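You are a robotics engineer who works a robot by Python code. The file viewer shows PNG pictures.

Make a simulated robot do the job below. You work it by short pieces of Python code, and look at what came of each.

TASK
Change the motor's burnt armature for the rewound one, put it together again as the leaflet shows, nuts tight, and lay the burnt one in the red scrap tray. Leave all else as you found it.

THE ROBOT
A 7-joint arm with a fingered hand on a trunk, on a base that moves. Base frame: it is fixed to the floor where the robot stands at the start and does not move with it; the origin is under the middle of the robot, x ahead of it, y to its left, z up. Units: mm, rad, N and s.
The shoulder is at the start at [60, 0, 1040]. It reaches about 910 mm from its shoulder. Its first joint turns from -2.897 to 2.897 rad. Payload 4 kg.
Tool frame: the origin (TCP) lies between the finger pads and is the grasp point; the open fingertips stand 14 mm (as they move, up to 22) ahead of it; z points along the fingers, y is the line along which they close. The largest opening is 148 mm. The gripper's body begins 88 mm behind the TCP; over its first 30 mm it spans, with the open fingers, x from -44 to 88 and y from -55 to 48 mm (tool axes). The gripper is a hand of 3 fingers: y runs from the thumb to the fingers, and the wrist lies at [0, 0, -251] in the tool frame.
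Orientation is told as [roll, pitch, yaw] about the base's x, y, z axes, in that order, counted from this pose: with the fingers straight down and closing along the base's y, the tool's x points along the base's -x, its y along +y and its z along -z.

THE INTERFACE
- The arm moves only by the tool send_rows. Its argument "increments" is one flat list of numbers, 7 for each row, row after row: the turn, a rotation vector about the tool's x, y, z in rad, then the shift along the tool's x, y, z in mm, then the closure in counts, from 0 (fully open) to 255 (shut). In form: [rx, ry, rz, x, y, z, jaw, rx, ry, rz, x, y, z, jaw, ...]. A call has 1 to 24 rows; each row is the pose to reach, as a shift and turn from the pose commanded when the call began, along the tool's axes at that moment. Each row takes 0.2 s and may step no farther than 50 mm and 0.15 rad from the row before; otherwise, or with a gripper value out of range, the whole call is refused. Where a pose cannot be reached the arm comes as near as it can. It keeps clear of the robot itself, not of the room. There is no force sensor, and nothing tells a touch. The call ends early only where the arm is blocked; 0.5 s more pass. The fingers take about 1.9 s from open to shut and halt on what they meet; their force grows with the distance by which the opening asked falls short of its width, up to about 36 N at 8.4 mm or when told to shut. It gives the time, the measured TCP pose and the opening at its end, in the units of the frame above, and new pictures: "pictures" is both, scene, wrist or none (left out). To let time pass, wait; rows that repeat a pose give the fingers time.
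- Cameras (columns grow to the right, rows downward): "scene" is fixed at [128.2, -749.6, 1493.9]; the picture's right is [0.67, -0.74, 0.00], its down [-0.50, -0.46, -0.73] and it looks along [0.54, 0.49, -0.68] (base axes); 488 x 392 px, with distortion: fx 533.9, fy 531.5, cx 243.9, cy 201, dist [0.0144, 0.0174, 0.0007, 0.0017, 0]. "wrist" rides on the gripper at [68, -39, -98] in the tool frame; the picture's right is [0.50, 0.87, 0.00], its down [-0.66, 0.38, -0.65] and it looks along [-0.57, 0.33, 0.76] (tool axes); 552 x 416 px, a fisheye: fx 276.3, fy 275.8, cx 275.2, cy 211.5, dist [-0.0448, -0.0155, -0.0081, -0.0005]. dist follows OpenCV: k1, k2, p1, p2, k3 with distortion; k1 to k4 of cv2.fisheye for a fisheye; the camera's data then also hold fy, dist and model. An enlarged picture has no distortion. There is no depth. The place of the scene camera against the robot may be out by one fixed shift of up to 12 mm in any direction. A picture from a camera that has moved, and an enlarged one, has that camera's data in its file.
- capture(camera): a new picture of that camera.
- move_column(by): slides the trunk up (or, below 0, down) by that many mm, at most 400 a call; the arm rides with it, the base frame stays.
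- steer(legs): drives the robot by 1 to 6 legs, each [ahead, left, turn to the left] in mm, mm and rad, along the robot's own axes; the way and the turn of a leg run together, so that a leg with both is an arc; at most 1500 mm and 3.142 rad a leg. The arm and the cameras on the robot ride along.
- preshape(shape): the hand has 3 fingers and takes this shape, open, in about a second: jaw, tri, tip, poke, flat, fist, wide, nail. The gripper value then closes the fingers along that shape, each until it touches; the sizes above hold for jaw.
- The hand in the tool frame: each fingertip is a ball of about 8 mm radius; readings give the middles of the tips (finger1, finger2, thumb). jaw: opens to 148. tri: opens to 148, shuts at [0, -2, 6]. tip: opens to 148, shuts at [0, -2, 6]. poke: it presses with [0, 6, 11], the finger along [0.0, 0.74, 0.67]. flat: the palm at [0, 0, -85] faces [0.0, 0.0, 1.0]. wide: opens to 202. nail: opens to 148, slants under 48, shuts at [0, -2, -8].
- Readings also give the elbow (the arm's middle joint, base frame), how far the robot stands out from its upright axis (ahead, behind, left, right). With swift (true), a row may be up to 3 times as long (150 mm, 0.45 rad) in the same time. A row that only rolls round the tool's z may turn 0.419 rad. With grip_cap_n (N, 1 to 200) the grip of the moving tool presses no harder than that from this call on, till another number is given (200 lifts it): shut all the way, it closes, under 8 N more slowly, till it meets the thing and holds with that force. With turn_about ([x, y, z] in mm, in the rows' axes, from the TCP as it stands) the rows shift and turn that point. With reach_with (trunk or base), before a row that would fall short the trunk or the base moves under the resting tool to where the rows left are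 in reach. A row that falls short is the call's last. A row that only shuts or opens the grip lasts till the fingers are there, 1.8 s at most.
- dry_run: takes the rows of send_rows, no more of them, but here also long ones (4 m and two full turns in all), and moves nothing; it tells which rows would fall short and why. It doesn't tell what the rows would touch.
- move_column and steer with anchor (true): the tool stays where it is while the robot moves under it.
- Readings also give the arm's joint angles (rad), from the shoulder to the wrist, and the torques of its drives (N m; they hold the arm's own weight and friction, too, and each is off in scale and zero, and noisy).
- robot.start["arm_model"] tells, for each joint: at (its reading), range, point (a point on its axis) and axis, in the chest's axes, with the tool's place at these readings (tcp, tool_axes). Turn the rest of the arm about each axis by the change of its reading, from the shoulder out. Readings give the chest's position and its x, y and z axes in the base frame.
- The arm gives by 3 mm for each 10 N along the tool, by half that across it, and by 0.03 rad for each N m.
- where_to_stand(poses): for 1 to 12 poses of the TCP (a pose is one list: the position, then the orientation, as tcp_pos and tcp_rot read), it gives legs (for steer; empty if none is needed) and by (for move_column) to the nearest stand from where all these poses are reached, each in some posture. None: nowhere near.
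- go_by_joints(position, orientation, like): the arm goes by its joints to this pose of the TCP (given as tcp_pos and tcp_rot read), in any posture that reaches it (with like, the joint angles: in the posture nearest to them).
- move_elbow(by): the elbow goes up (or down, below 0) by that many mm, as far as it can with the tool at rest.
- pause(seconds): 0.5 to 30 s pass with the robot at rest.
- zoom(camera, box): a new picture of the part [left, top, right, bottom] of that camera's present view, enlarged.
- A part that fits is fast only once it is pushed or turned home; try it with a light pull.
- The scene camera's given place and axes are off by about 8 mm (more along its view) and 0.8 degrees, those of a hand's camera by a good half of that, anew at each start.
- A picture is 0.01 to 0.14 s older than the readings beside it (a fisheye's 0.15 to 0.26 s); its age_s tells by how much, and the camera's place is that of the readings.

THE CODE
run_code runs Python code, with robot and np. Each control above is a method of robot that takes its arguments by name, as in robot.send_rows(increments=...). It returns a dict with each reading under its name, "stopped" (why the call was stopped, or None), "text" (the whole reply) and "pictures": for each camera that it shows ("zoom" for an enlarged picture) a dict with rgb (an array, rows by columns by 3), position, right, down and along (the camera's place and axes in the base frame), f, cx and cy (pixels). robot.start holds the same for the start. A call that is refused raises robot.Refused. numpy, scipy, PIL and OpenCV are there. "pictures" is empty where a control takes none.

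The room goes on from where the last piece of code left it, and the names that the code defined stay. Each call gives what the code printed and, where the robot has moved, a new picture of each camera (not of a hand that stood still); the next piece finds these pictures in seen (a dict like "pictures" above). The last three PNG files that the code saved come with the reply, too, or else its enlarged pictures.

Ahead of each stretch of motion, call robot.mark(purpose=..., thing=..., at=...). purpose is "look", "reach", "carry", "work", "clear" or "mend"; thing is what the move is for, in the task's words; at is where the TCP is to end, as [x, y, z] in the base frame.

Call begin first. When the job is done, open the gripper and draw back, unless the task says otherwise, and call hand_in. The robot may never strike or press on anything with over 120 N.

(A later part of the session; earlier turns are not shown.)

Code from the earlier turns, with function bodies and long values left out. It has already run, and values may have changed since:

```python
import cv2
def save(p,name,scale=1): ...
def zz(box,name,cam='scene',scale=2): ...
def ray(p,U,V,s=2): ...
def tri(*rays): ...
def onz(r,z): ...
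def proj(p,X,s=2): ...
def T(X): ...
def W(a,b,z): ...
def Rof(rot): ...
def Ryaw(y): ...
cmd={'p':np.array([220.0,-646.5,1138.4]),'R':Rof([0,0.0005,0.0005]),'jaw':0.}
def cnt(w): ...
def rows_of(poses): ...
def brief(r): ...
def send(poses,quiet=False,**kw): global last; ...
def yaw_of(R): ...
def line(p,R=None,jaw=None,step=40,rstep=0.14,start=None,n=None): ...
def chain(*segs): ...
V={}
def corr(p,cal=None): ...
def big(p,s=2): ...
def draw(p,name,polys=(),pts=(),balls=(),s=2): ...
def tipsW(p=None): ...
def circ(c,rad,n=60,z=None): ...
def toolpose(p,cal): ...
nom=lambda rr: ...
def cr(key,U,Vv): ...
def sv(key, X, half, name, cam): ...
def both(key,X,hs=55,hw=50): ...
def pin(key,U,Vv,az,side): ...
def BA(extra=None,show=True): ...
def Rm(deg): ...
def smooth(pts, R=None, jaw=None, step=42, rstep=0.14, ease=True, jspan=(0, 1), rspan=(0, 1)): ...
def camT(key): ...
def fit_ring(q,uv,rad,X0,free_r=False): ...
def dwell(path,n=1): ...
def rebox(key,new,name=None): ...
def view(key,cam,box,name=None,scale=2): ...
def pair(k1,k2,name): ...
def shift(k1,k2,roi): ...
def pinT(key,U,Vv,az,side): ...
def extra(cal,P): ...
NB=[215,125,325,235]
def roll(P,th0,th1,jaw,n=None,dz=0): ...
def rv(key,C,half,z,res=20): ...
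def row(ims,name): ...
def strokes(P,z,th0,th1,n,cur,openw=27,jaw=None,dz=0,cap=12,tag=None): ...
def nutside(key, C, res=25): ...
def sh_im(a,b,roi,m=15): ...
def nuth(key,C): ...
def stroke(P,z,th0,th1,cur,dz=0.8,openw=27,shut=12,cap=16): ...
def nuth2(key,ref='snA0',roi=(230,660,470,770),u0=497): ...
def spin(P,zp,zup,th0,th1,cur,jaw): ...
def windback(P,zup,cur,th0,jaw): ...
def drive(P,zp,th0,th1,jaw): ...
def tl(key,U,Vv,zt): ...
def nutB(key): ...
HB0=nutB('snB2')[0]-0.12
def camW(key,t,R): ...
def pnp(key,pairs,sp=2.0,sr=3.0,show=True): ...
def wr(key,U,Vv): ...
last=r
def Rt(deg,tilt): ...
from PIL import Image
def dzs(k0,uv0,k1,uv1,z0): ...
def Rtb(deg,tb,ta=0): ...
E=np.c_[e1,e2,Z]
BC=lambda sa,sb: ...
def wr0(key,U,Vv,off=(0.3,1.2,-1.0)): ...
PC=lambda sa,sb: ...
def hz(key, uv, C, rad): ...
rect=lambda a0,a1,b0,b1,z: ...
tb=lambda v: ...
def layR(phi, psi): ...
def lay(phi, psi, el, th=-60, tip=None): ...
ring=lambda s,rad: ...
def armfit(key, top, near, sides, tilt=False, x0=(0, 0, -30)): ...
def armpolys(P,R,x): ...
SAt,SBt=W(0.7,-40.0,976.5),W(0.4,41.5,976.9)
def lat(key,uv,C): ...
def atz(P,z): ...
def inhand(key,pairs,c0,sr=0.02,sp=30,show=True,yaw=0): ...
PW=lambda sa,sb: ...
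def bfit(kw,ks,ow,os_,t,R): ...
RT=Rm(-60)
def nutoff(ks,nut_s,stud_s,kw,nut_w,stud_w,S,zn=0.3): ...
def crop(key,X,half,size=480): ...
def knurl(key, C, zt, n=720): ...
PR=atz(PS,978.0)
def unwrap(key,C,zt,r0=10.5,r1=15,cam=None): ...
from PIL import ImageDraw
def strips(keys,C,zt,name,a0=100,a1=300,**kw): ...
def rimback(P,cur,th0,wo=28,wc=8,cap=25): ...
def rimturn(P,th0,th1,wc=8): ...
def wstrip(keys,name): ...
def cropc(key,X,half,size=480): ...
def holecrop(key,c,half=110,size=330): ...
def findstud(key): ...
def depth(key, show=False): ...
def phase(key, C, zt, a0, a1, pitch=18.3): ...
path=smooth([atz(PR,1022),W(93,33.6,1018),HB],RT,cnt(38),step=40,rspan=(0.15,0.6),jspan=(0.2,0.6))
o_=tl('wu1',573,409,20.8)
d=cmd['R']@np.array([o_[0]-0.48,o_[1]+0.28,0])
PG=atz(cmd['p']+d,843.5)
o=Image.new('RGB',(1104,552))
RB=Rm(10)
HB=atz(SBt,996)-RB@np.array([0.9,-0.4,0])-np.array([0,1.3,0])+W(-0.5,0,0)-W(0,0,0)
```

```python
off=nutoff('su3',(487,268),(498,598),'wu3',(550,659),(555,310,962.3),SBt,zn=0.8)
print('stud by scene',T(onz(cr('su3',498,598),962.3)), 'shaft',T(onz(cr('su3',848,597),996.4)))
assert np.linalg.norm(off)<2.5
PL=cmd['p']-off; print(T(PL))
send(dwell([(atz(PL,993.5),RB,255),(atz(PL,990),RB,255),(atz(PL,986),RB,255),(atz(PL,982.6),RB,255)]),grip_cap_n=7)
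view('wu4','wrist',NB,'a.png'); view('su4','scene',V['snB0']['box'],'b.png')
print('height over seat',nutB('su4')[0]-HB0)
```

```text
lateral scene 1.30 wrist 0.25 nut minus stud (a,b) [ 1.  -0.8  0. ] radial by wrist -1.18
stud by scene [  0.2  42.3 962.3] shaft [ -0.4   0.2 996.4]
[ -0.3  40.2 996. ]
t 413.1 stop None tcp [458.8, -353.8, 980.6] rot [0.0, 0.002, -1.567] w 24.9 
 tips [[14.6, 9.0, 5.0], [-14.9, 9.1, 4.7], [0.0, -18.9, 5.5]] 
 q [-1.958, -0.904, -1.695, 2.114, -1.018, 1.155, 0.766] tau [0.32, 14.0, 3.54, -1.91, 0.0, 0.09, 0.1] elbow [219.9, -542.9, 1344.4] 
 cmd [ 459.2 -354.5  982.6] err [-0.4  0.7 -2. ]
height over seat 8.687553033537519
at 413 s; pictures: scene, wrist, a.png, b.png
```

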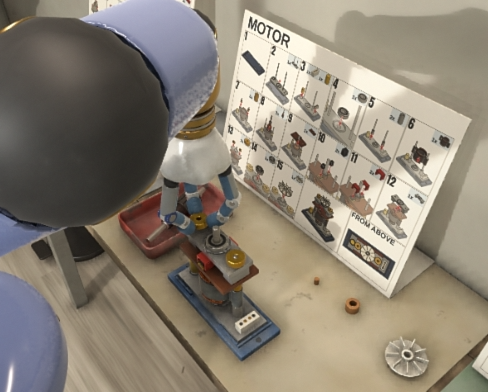

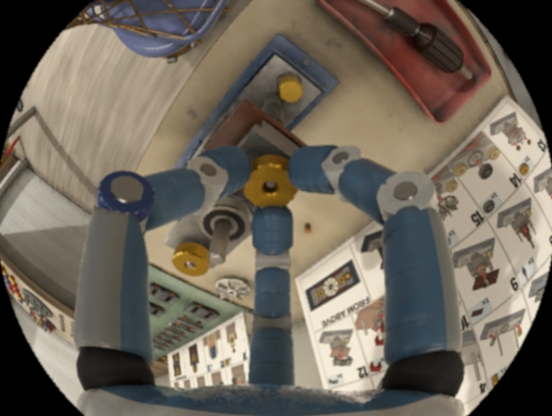

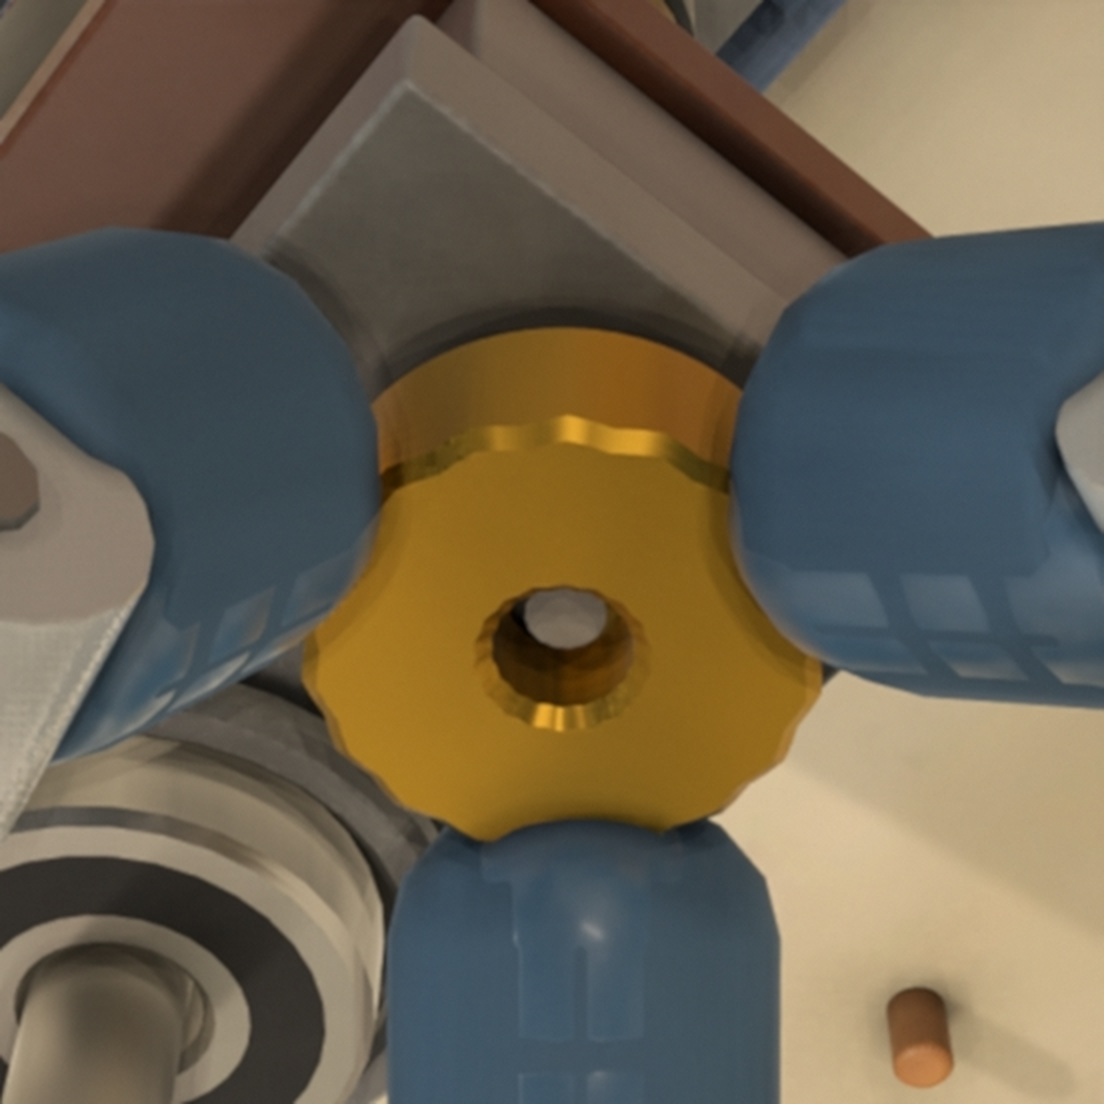

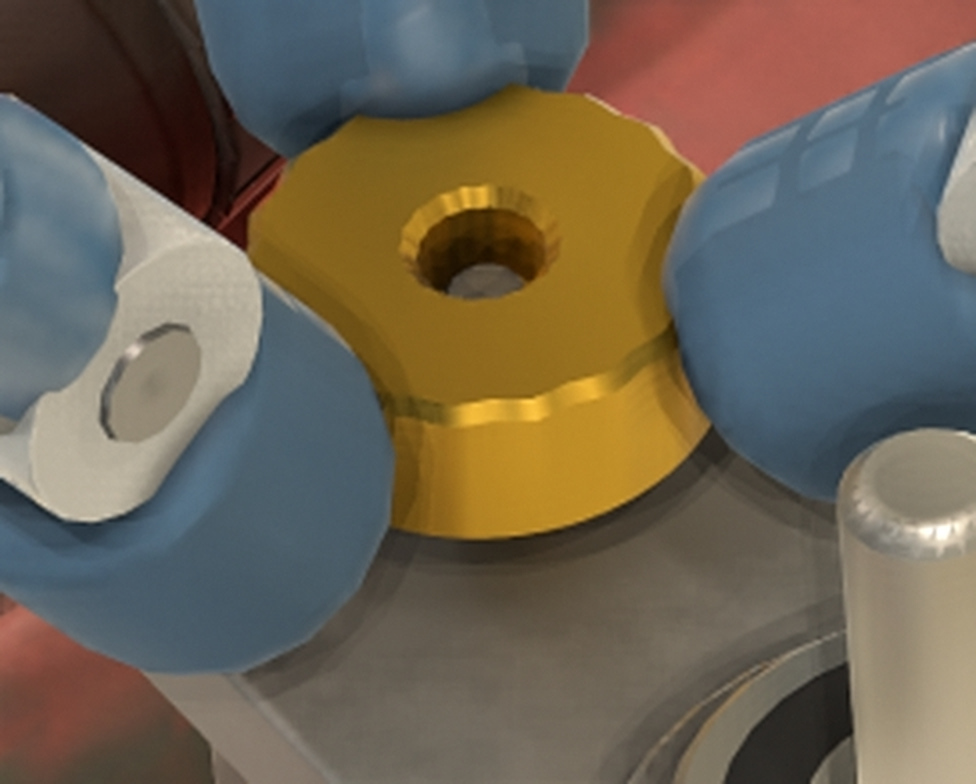

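```python
PSB=W(0.2,40.8,0)
robot.mark(purpose='work',thing='left knurled nut',at=[float(x) for x in atz(PSB,982.2)])
send([(atz(PL,982.0),Rm(2),255),(atz(PL,981.6),Rm(-4),255),(atz(PL,981.6),Rm(-4),cnt(28)),(atz(PSB,990),Rm(0),cnt(28)),(atz(PSB,997.5),Rm(8),cnt(22))],quiet=True)
send(roll(atz(PSB,997.5),8,115,cnt(13),n=5),quiet=True,grip_cap_n=200)
view('wu5','wrist',NB)
drive(PSB,985.6,115,-130,cnt(13)); brief(last)
view('wu6','wrist',NB,'a.png'); view('su6','scene',V['snB0']['box'],'b.png')
print('height over seat',nutB('su6')[0]-HB0, nutB('su6')[1])
big(V['wu5']).save('c.png')
```

```text
t 418.9 stop None tcp [458.5, -350.9, 990.1] rot [-0.001, 0.008, 2.278] w 12.8 
 tips [[12.3, 7.8, 5.9], [-11.9, 6.9, 6.1], [-0.7, -15.5, 7.1]] 
 q [-2.217, -0.445, -2.176, 2.108, -0.508, 0.829, 2.784] tau [-0.22, 7.7, -0.44, -0.6, -0.11, -0.12, 0.11] elbow [207.2, -420.2, 1436.4] 
 cmd [ 459.8 -354.   985.6] err [-1.3  3.1  4.5]
height over seat 2.3038174635229822 (-11.73, -26.42, 0.757)
at 419 s; pictures: scene, wrist, a.png, b.png, c.png
```

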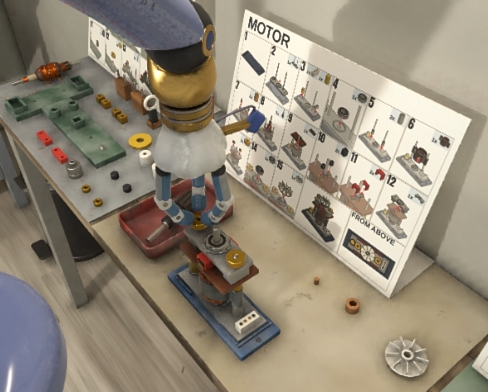

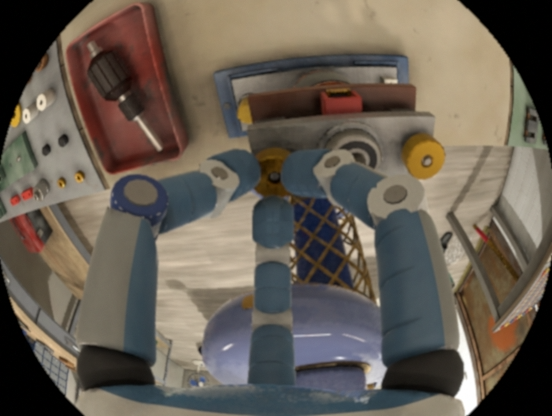

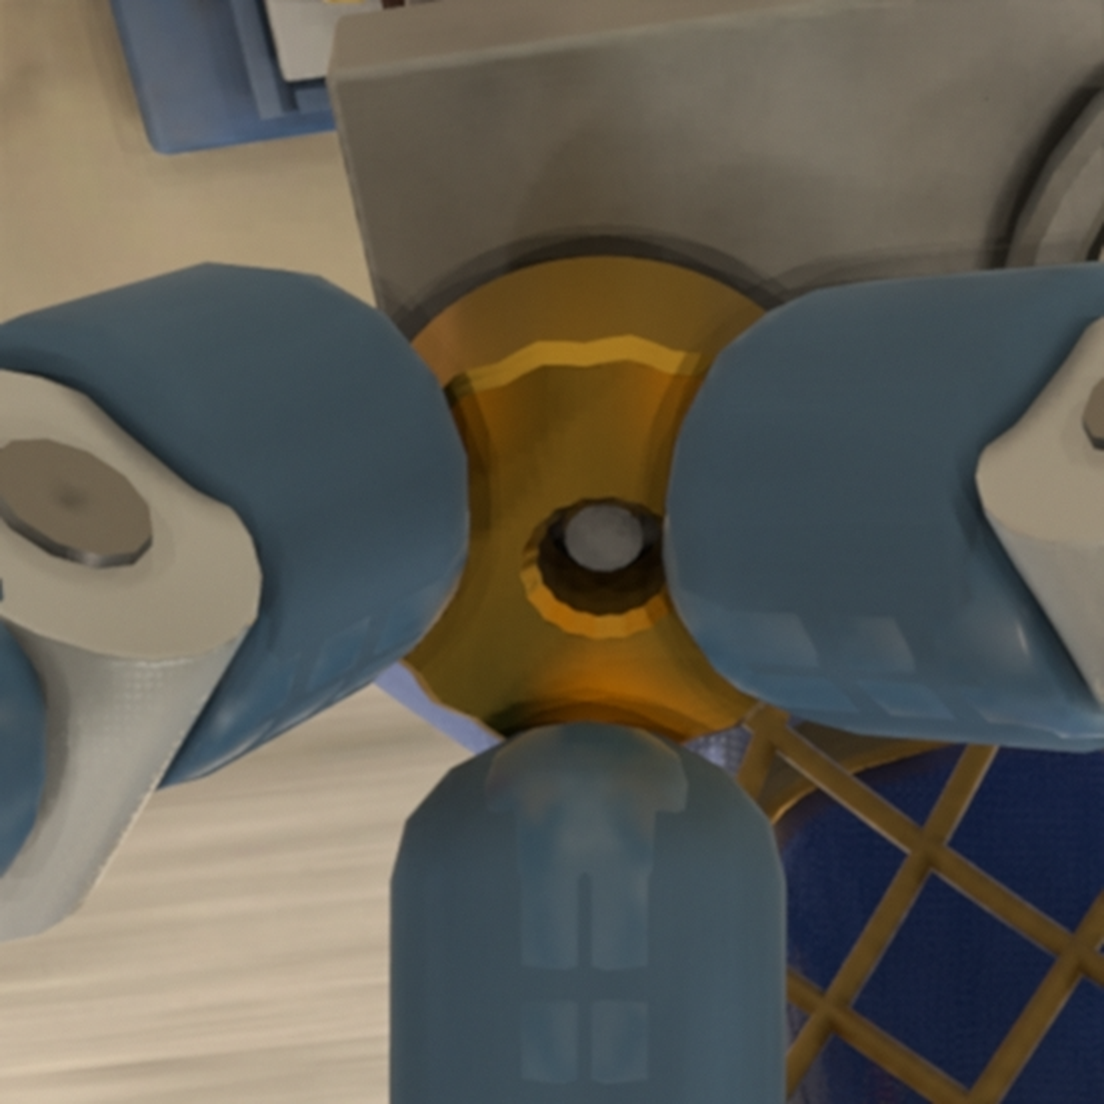

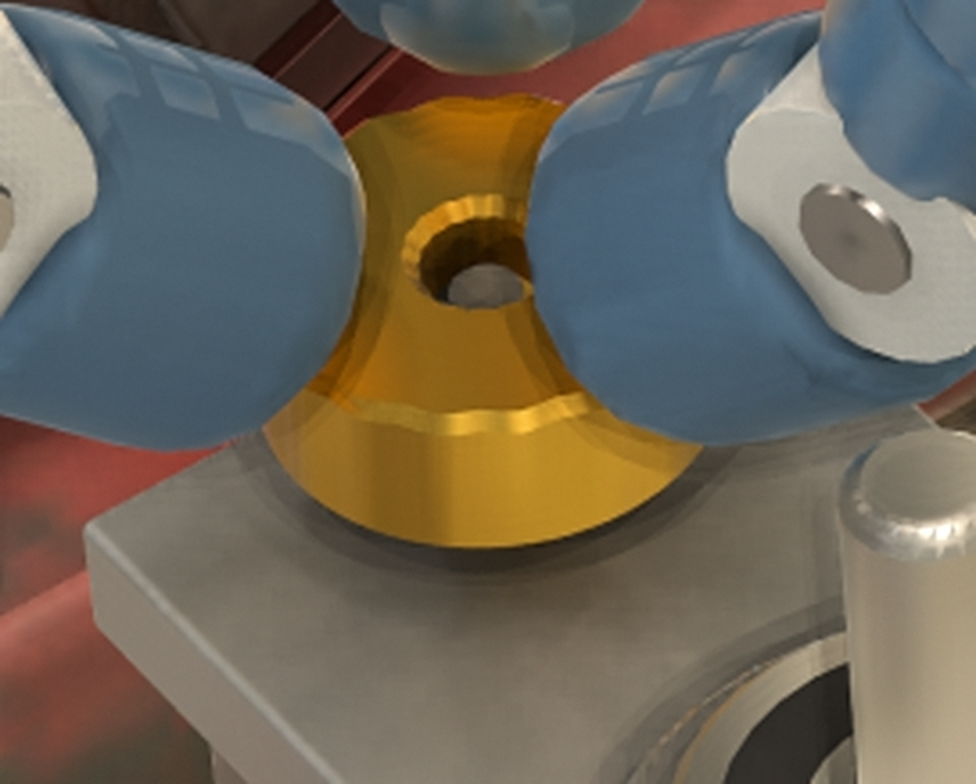

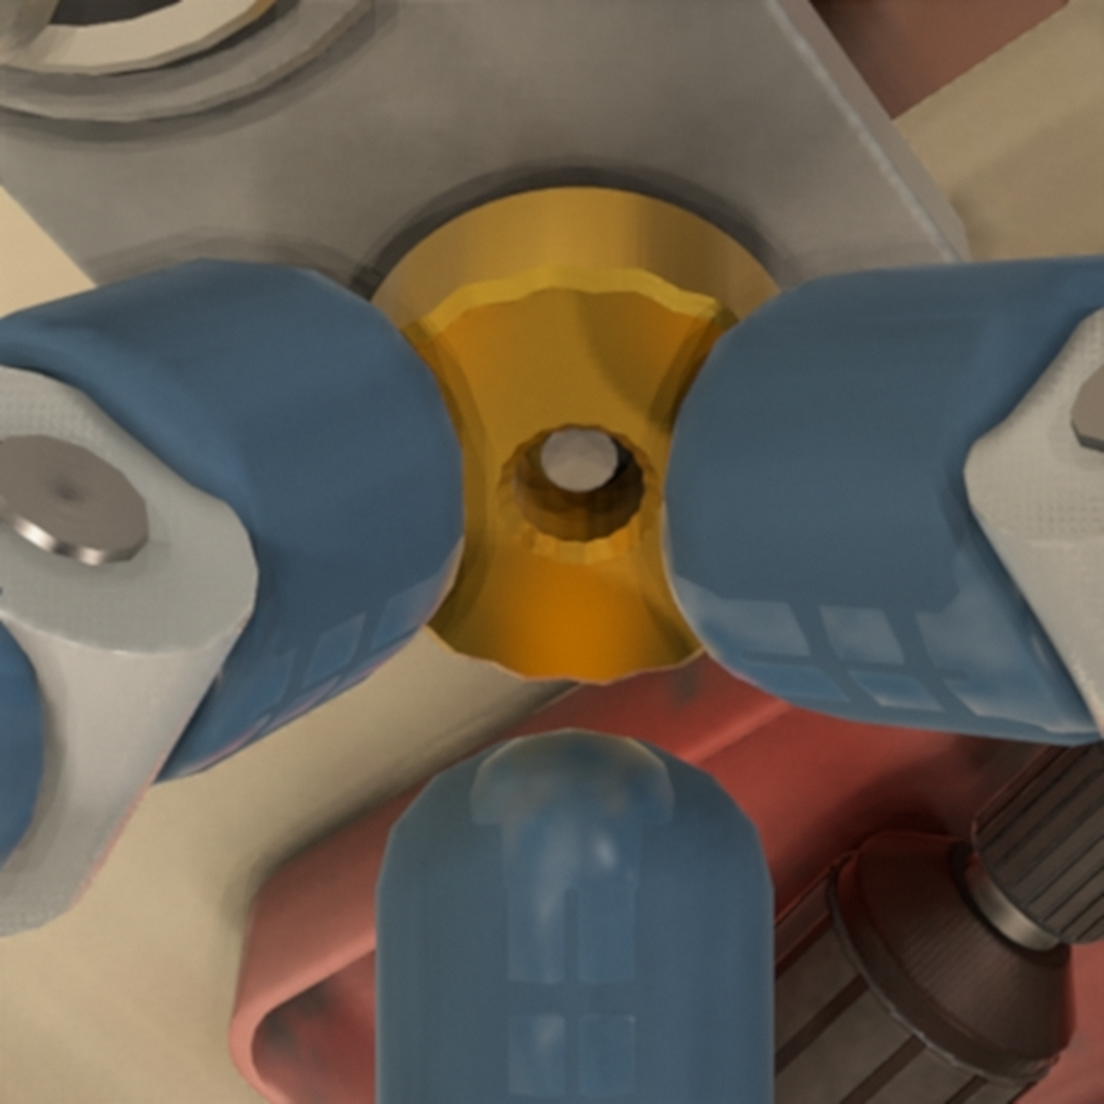

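```python
PSB=W(0.1,40.1,0)
robot.mark(purpose='work',thing='left knurled nut',at=[float(x) for x in atz(PSB,982.6)])
prev=985.6
for i,zp in enumerate([984.9,984.2,983.5,982.8]):
    windback(PSB,prev+10.3,-130,115,cnt(13))
    r=drive(PSB,zp,115,-130,cnt(13)); prev=zp
    view('wv%d'%i,'wrist',NB); view('sv%d'%i,'scene',V['snB0']['box'])
    print(zp,np.round(np.array(r['tcp_pos'])-cmd['p'],1),r['grip_width'],nutB('sv%d'%i)[0]-HB0,nutB('sv%d'%i)[1])
o=Image.new('RGB',(1464,784))
for i,k in enumerate(['snB0','su6','sv0','sv1','sv2','sv3']): o.paste(big(V[k]).resize((488,392),Image.BICUBIC),((i%3)*488,(i//3)*392))
o.save('a.png'); big(V['wv3']).save('b.png')
```

```text
984.9 [-1.   1.5  3.8] 12.9 2.586819902058359 (-1.03, -14.83, 0.709)
984.2 [-0.9  1.   2.2] 13.3 3.5497077815222866 (-10.21, 7.12, 0.63)
983.5 [-1.   1.6  2.8] 14.8 1.2133129370046447 (-21.67, -16.14, 0.726)
982.8 [-0.7 -0.1  2.8] 12.1 2.877892414414866 (-21.51, 16.19, 0.616)
at 442 s; pictures: scene, wrist, a.png, b.png
```

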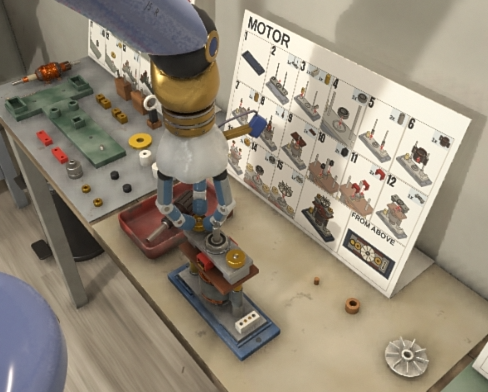

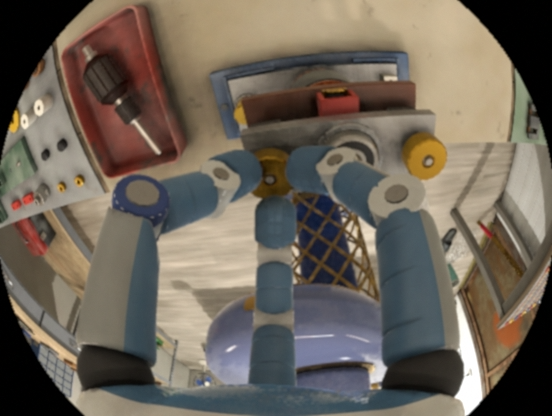

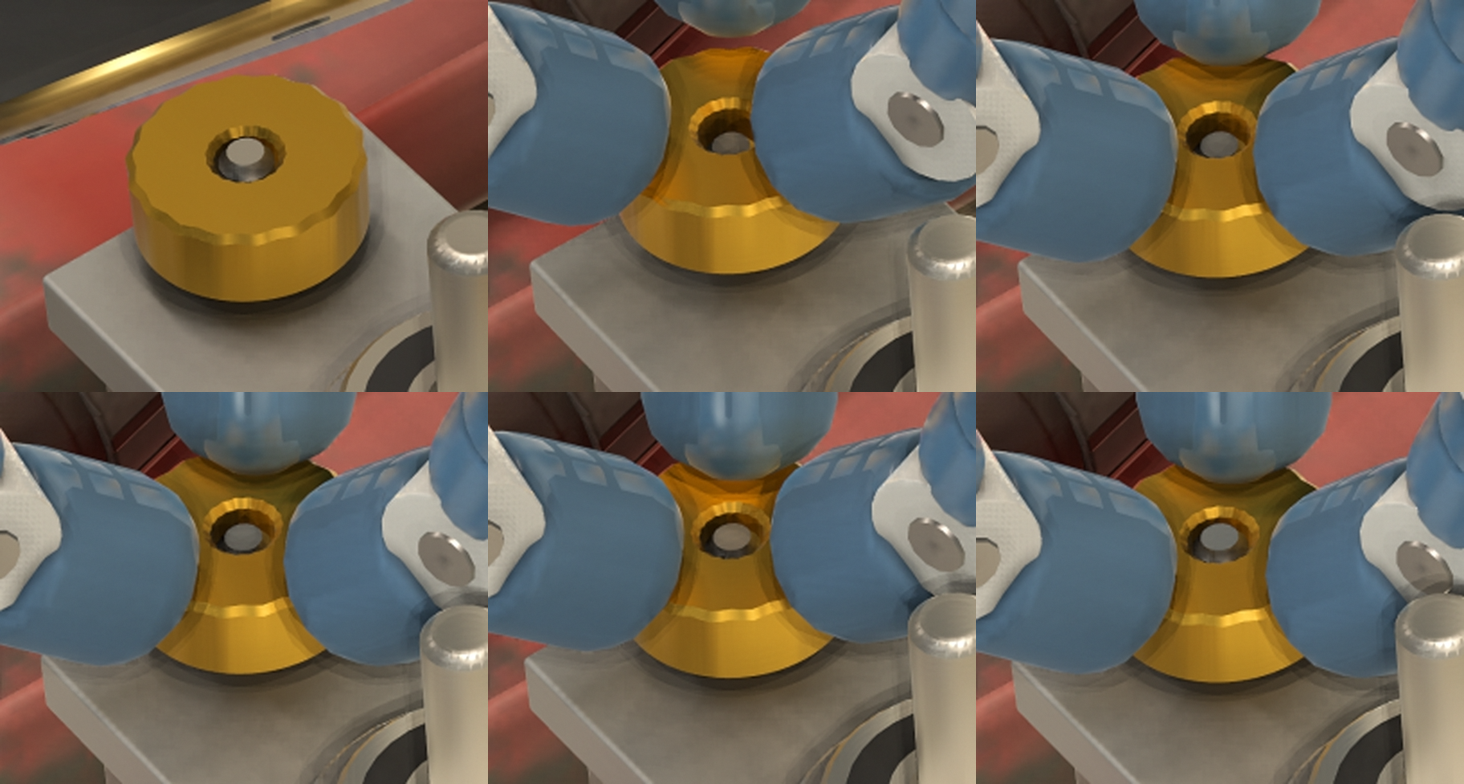

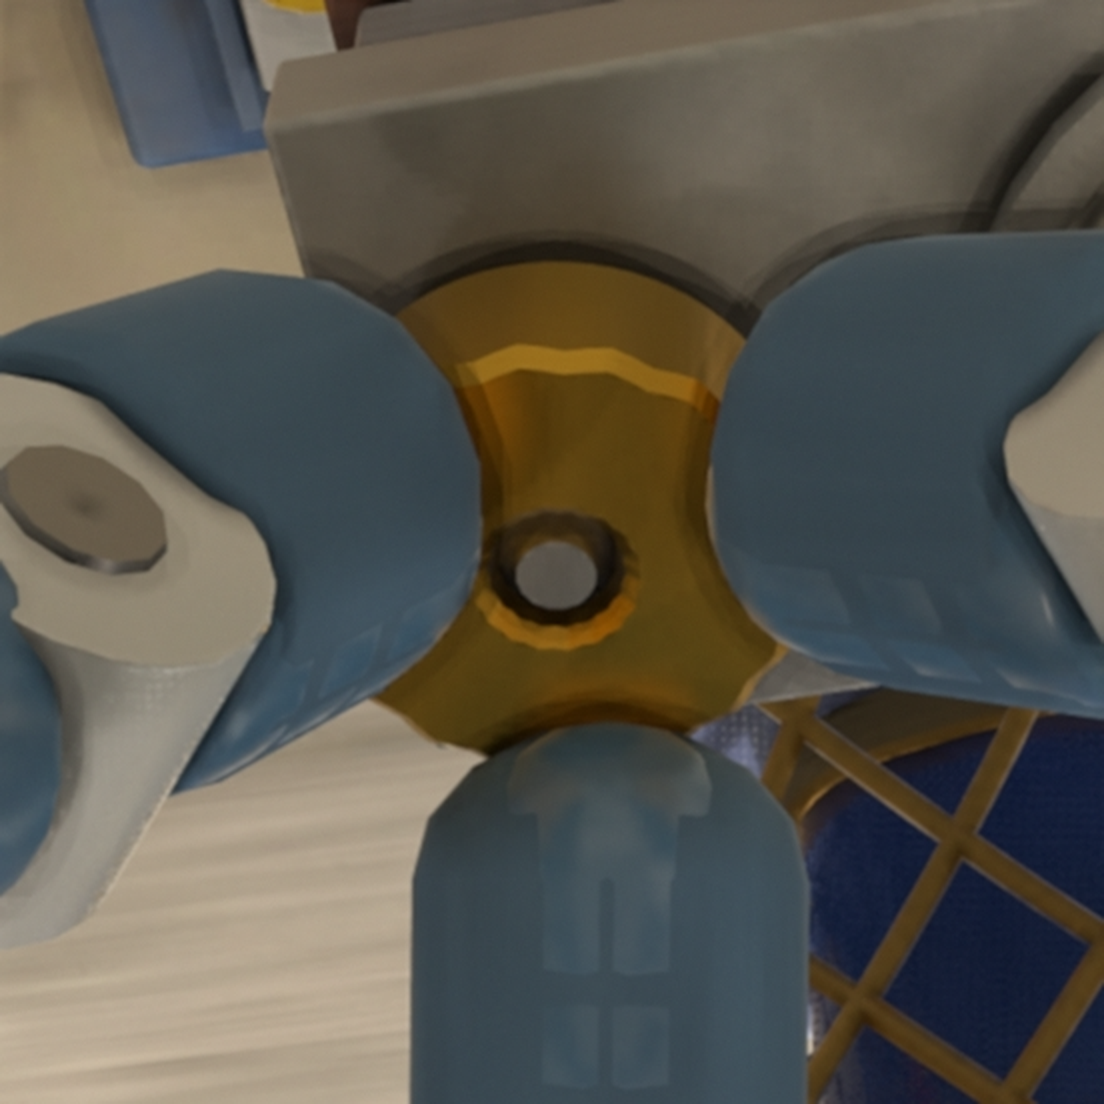

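```python
PSB=W(0.1,40.5,0)
windback(PSB,993.1,-130,115,cnt(13))
r=drive(PSB,982.1,115,-130,cnt(13)); brief(r)
view('wv4','wrist',NB,'b.png'); view('sv4','scene',V['snB0']['box'])
def holes(items,name,half=110):
    o=Image.new('RGB',(330*min(4,len(items)),330*((len(items)+3)//4))); d=ImageDraw.Draw(o)
    for i,(k,c) in enumerate(items):
        o.paste(holecrop(k,(int(round(c[0])),int(round(c[1]))-10),half),((i%4)*330,(i//4)*330)); d.text(((i%4)*330+4,(i//4)*330+4),k,fill=(255,255,255))
    o.save(name)
def findstud(key,v0=480,v1=800):
    im=np.array(big(V[key])); hsv=cv2.cvtColor(im,cv2.COLOR_RGB2HSV)
    m=((hsv[:,:,1]<60)&(hsv[:,:,2]>80)).astype(np.uint8); m[:v0]=0; m[v1:]=0; m[:,:470]=0; m[:,660:]=0
    m=cv2.morphologyEx(m,cv2.MORPH_OPEN,cv2.getStructuringElement(cv2.MORPH_ELLIPSE,(31,31)))
    n,lab,st,ce=cv2.connectedComponentsWithStats(m)
    if n<2: return None
    i=1+np.argmin(np.abs(st[1:,4]-4400)); return ce[i]
its=[(k,findstud(k)) for k in ['wn11','wn12','wn13','wr10','wr11','wv3','wv4']]; print(its)
holes([x for x in its if x[1] is not None],'a.png')
```

```text
t 448.2 stop None tcp [459.1, -354.3, 985.3] rot [-0.001, 0.006, 2.275] w 12.9 
 tips [[13.5, 7.0, 4.8], [-11.2, 10.9, 6.3], [-0.1, -14.8, 6.8]] 
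 q [-2.218, -0.459, -2.183, 2.112, -0.524, 0.82, 2.794] tau [-1.32, 9.78, 1.79, -1.37, 0.36, -0.28, 0.13] elbow [210.2, -424.9, 1430.2] 
 cmd [ 459.7 -354.3  982.1] err [-0.6  0.   3.2]
[('wn11', array([600.8, 581.3])), ('wn12', array([549.9, 685.7])), ('wn13', array([544.9, 685.8])), ('wr10', array([574. , 588.2])), ('wr11', array([572.5, 592.9])), ('wv3', array([556. , 575.3])), ('wv4', array([567.3, 613.9]))]
at 448 s; pictures: scene, wrist, b.png, a.png
```

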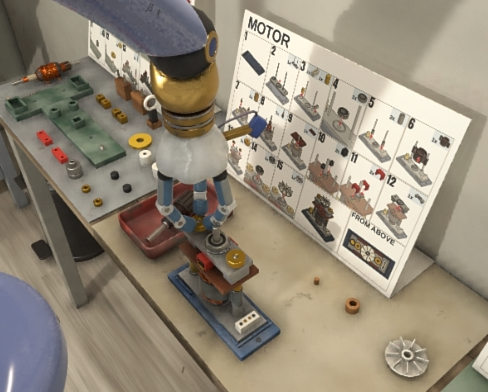

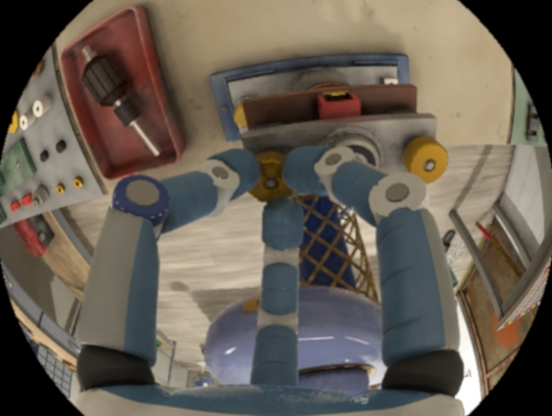

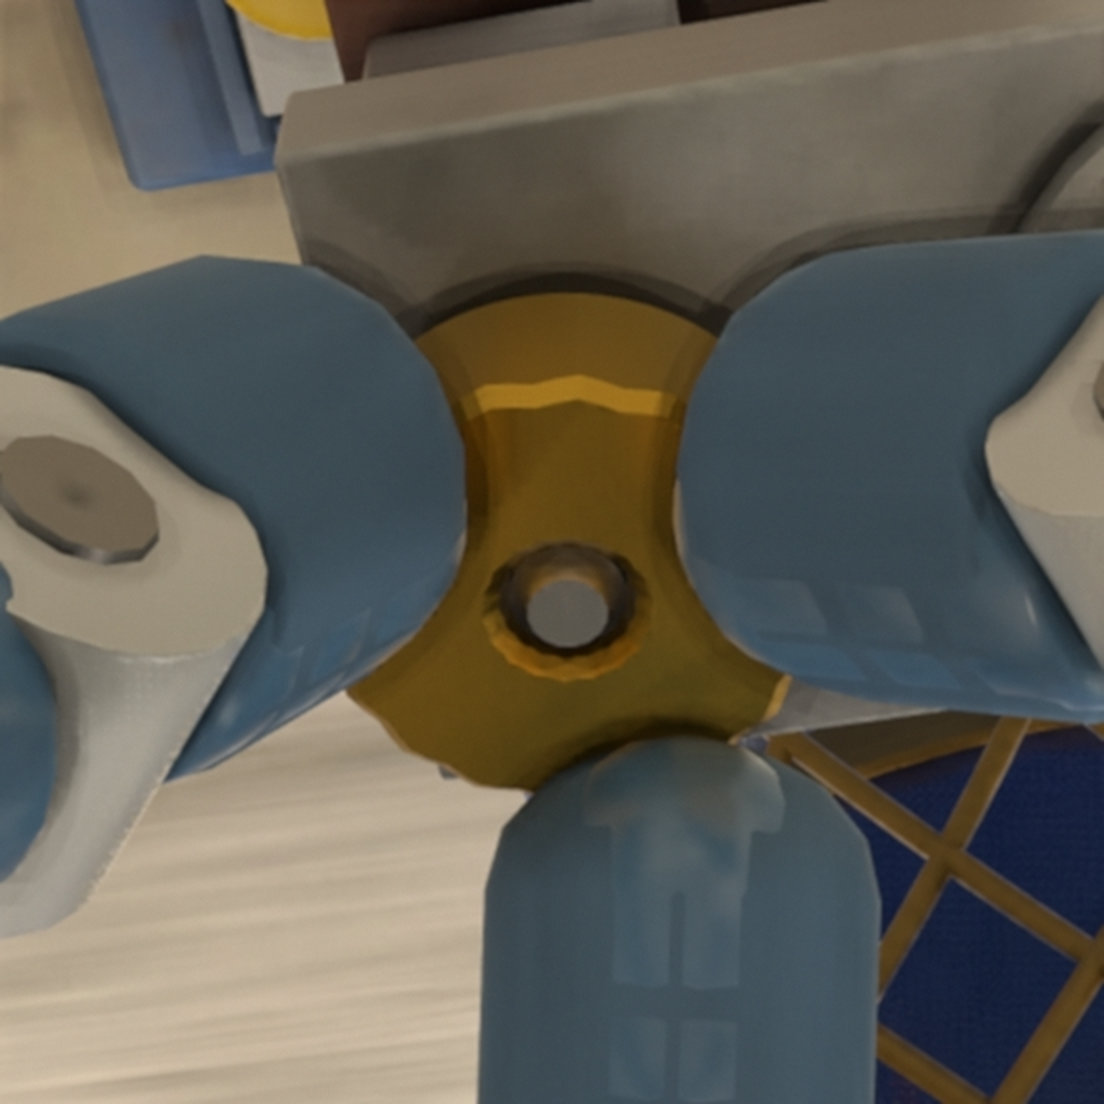

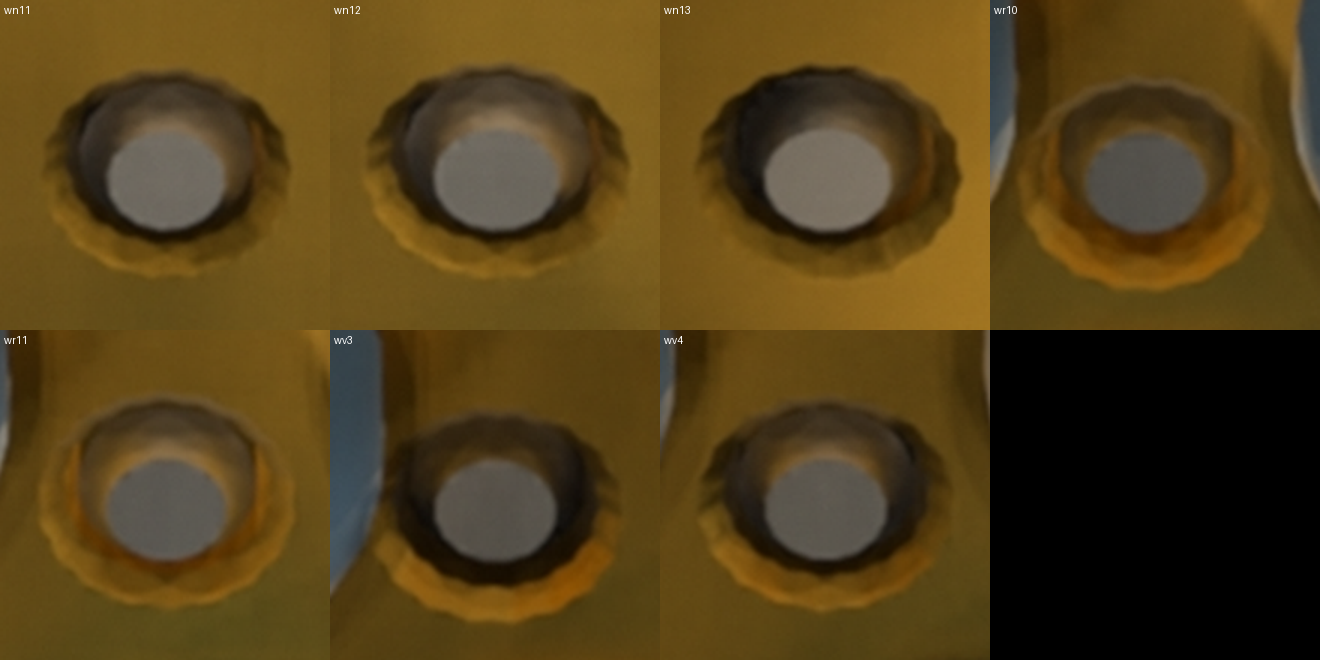

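```python
o_=tl('wv4',567,611,985.3-976.6); print(o_, E.T@(cmd['R']@np.array([o_[0]-0.48,o_[1]+0.28,0])))
PRB=W(0.0,40.6,977.0)
robot.mark(purpose='work',thing='left knurled nut',at=[float(x) for x in PRB])
send([(atz(PSB,991),Rm(-130),cnt(13)),(atz(PSB,992),Rm(-108),cnt(18)),(atz(PSB,992),Rm(-85),cnt(29)),(atz(PRB,988),Rm(-63),cnt(29)),(atz(PRB,980),Rm(-63),cnt(29)),(PRB,Rm(-63),cnt(29)),(PRB,Rm(-63),cnt(8))],quiet=True,grip_cap_n=25)
view('uB0','scene',V['snB0']['box']); view('uw0','wrist',NB)
rimturn(PRB,-63,-104)
view('uB1','scene',V['snB0']['box']); view('uw1','wrist',NB)
rimturn(PRB,-104,-117)
view('uB2','scene',V['snB0']['box']); view('uw2','wrist',NB,'c.png')
SBn=W(-0.2,42.0,0)
strips(['sv4','uB0','uB1','uB2'],SBn,976.3,'a.png',a0=140,a1=320,r0=9.5,r1=15.5)
holes([(k,findstud(k)) for k in ['wn12','uw0','uw1','uw2']],'b.png'); print({k:depth(k) for k in ['wn12','wn13','uw0','uw1','uw2']})
```

```text
[-1.6  1.3  8.7] [-2.6  0.1  0. ]
Traceback (most recent call last):
  File "code190", line 5, in <module>
    send([(atz(PSB,991),Rm(-130),cnt(13)),(atz(PSB,992),Rm(-108),cnt(18)),(atz(PSB,992),Rm(-85),cnt(29)),(atz(PRB,988),Rm(-63),cnt(29)),(atz(PRB,980),Rm(-63),cnt(29)),(PRB,Rm(-63),cnt(29)),(PRB,Rm(-63),cnt(8))],quiet=True,grip_cap_n=25)
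    ~~~~^^^^^^^^^^^^^^^^^^^^^^^^^^^^^^^^^^^^^^^^^^^^^^^^^^^^^^^^^^^^^^^^^^^^^^^^^^^^^^^^^^^^^^^^^^^^^^^^^^^^^^^^^^^^^^^^^^^^^^^^^^^^^^^^^^^^^^^^^^^^^^^^^^^^^^^^^^^^^^^^^^^^^^^^^^^^^^^^^^^^^^^^^^^^^^^^^^^^^^^^^^^^^^^^^^^^^^^^^^^^^^^^^^^^
  File "code11", line 20, in send
    r=robot.send_rows(increments=rows_of(ch),**kw)
Refused: row 4 steps farther than a row can; nothing moved
at 448 s; pictures: scene, wrist
```

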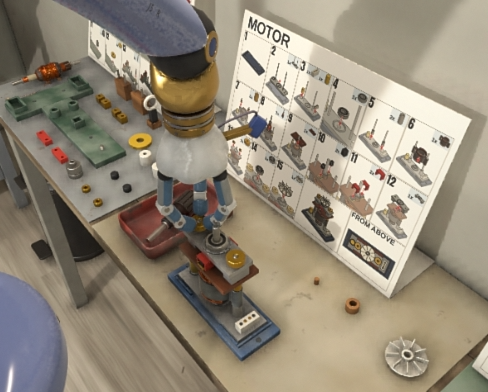

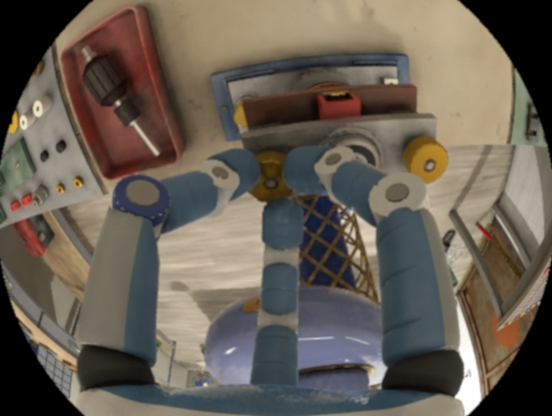

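```python
PRB=W(-0.7,40.8,977.0)
robot.mark(purpose='work',thing='left knurled nut',at=[float(x) for x in PRB])
send([(atz(PRB,992),Rm(-130),cnt(13)),(atz(PRB,992),Rm(-109),cnt(18)),(atz(PRB,992),Rm(-88),cnt(29)),(atz(PRB,992),Rm(-70),cnt(29)),(atz(PRB,982),Rm(-63),cnt(29)),(PRB,Rm(-63),cnt(29)),(PRB,Rm(-63),cnt(8))],quiet=True,grip_cap_n=25)
view('uB0','scene',V['snB0']['box']); view('uw0','wrist',NB)
rimturn(PRB,-63,-104)
view('uB1','scene',V['snB0']['box']); view('uw1','wrist',NB)
rimturn(PRB,-104,-117)
view('uB2','scene',V['snB0']['box']); view('uw2','wrist',NB,'c.png')
SBn=W(-0.2,42.0,0)
strips(['sv4','uB0','uB1','uB2'],SBn,976.3,'a.png',a0=140,a1=320,r0=9.5,r1=15.5)
holes([(k,findstud(k)) for k in ['wn12','uw0','uw1','uw2']],'b.png'); print({k:depth(k) for k in ['wn12','wn13','uw0','uw1','uw2']})
```

```text
th -104 rot [0.001, 0.005, 2.729] w 23.5 tau7 0.13 [[16.0, 7.1, 4.7], [-14.5, 8.9, 4.9], [-0.1, -16.0, 3.4]]
th -117 rot [0.001, -0.003, 2.504] w 23.4 tau7 0.1 [[15.1, 8.7, 4.1], [-14.7, 8.1, 5.4], [-0.1, -16.0, 3.4]]
{'wn12': np.float64(8.72), 'wn13': np.float64(8.69), 'uw0': np.float64(8.78), 'uw1': np.float64(8.82), 'uw2': np.float64(8.84)}
at 453 s; pictures: scene, wrist, c.png, a.png, b.png
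```

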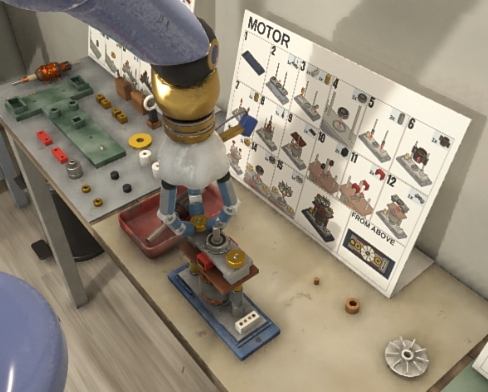

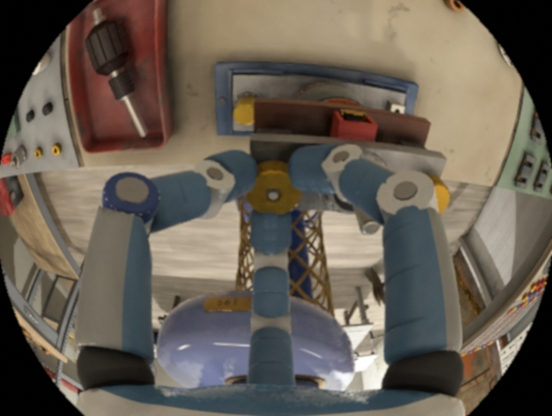

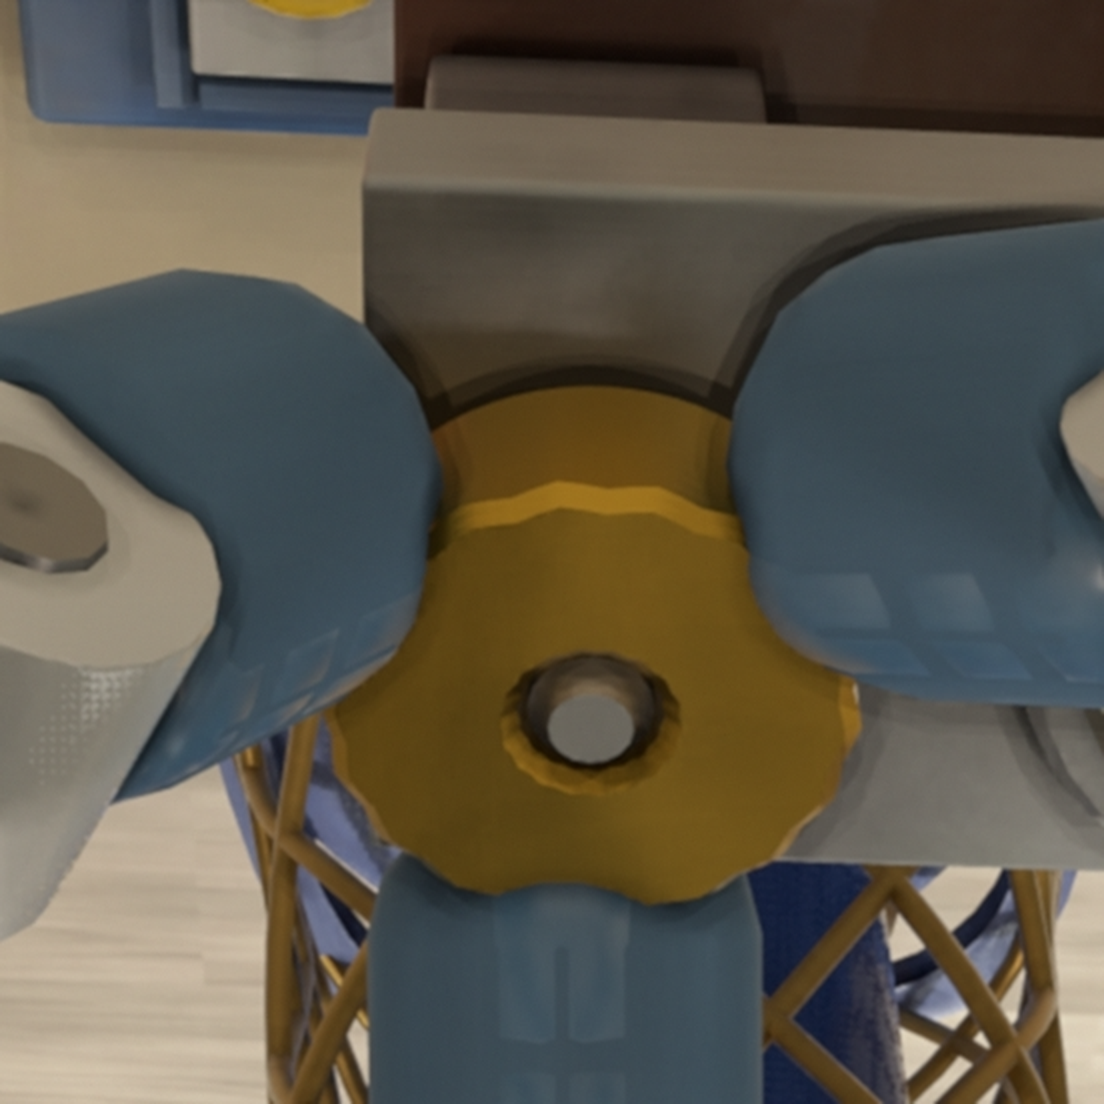

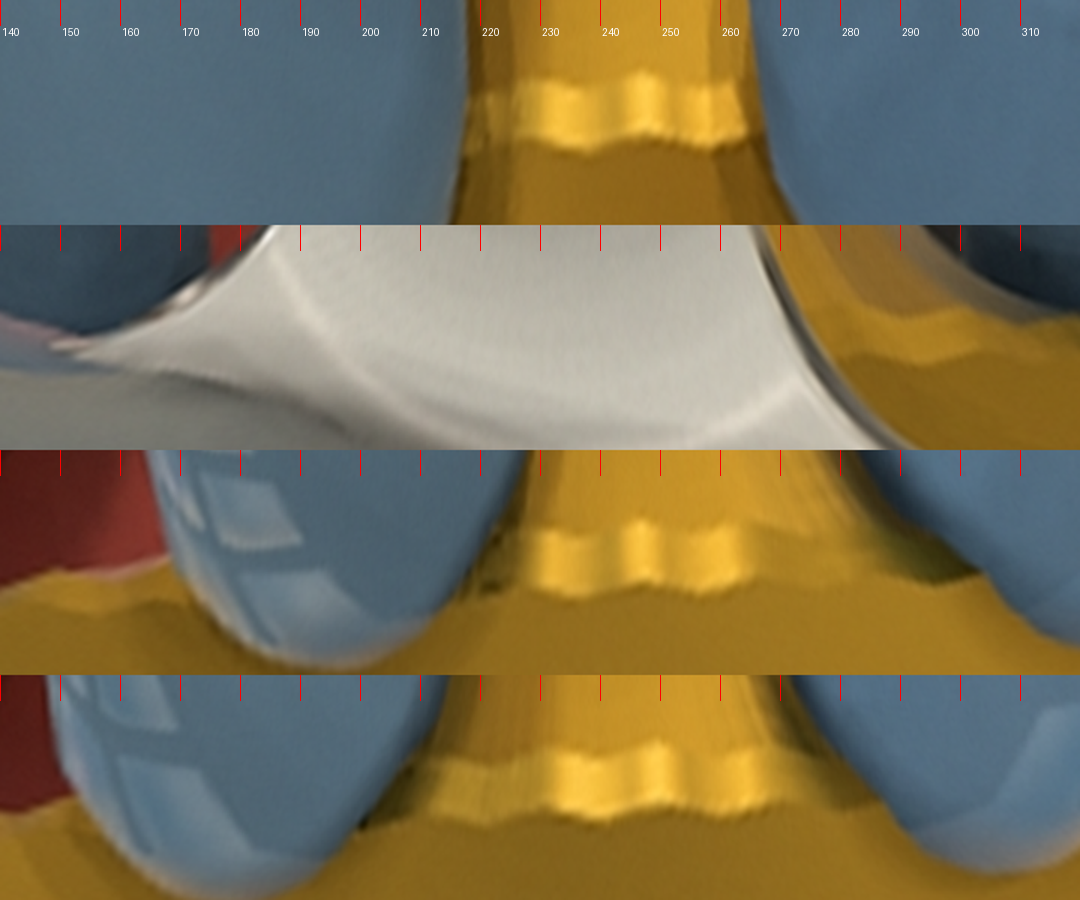

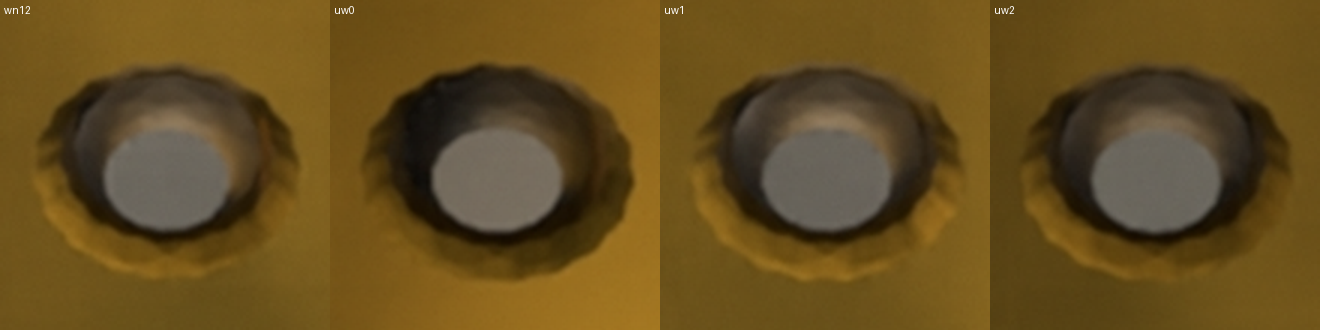

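```python
def strokeB(n):
    rimback(PRB,-117,-63)
    view('uw%da'%n,'wrist',NB)
    rimturn(PRB,-63,-107)
    view('uB%db'%n,'scene',V['snB0']['box']); view('uw%db'%n,'wrist',NB)
    rimturn(PRB,-107,-117)
    view('uB%dc'%n,'scene',V['snB0']['box']); view('uw%dc'%n,'wrist',NB,'c.png')
    print({k:depth(k) for k in ['uw%da'%n,'uw%db'%n,'uw%dc'%n]})
robot.mark(purpose='work',thing='left knurled nut',at=[float(x) for x in PRB])
strokeB(3)
strips(['uB2','uB3b','uB3c'],SBn,976.3,'a.png',a0=140,a1=320,r0=9.5,r1=15.5); wstrip(['uw3a','uw3b','uw3c'],'b.png')
```

```text
th -107 rot [-0.003, -0.003, 2.674] w 25.8 tau7 0.21 [[15.3, 5.8, 4.0], [-13.9, 12.0, 4.0], [0.4, -16.7, 4.4]]
th -117 rot [0.003, 0.002, 2.502] w 25.9 tau7 0.22 [[14.2, 8.0, 3.8], [-13.2, 10.8, 4.3], [0.3, -16.3, 3.9]]
{'uw3a': np.float64(8.77), 'uw3b': np.float64(8.87), 'uw3c': np.float64(8.95)}
at 457 s; pictures: scene, wrist, c.png, a.png, b.png
```

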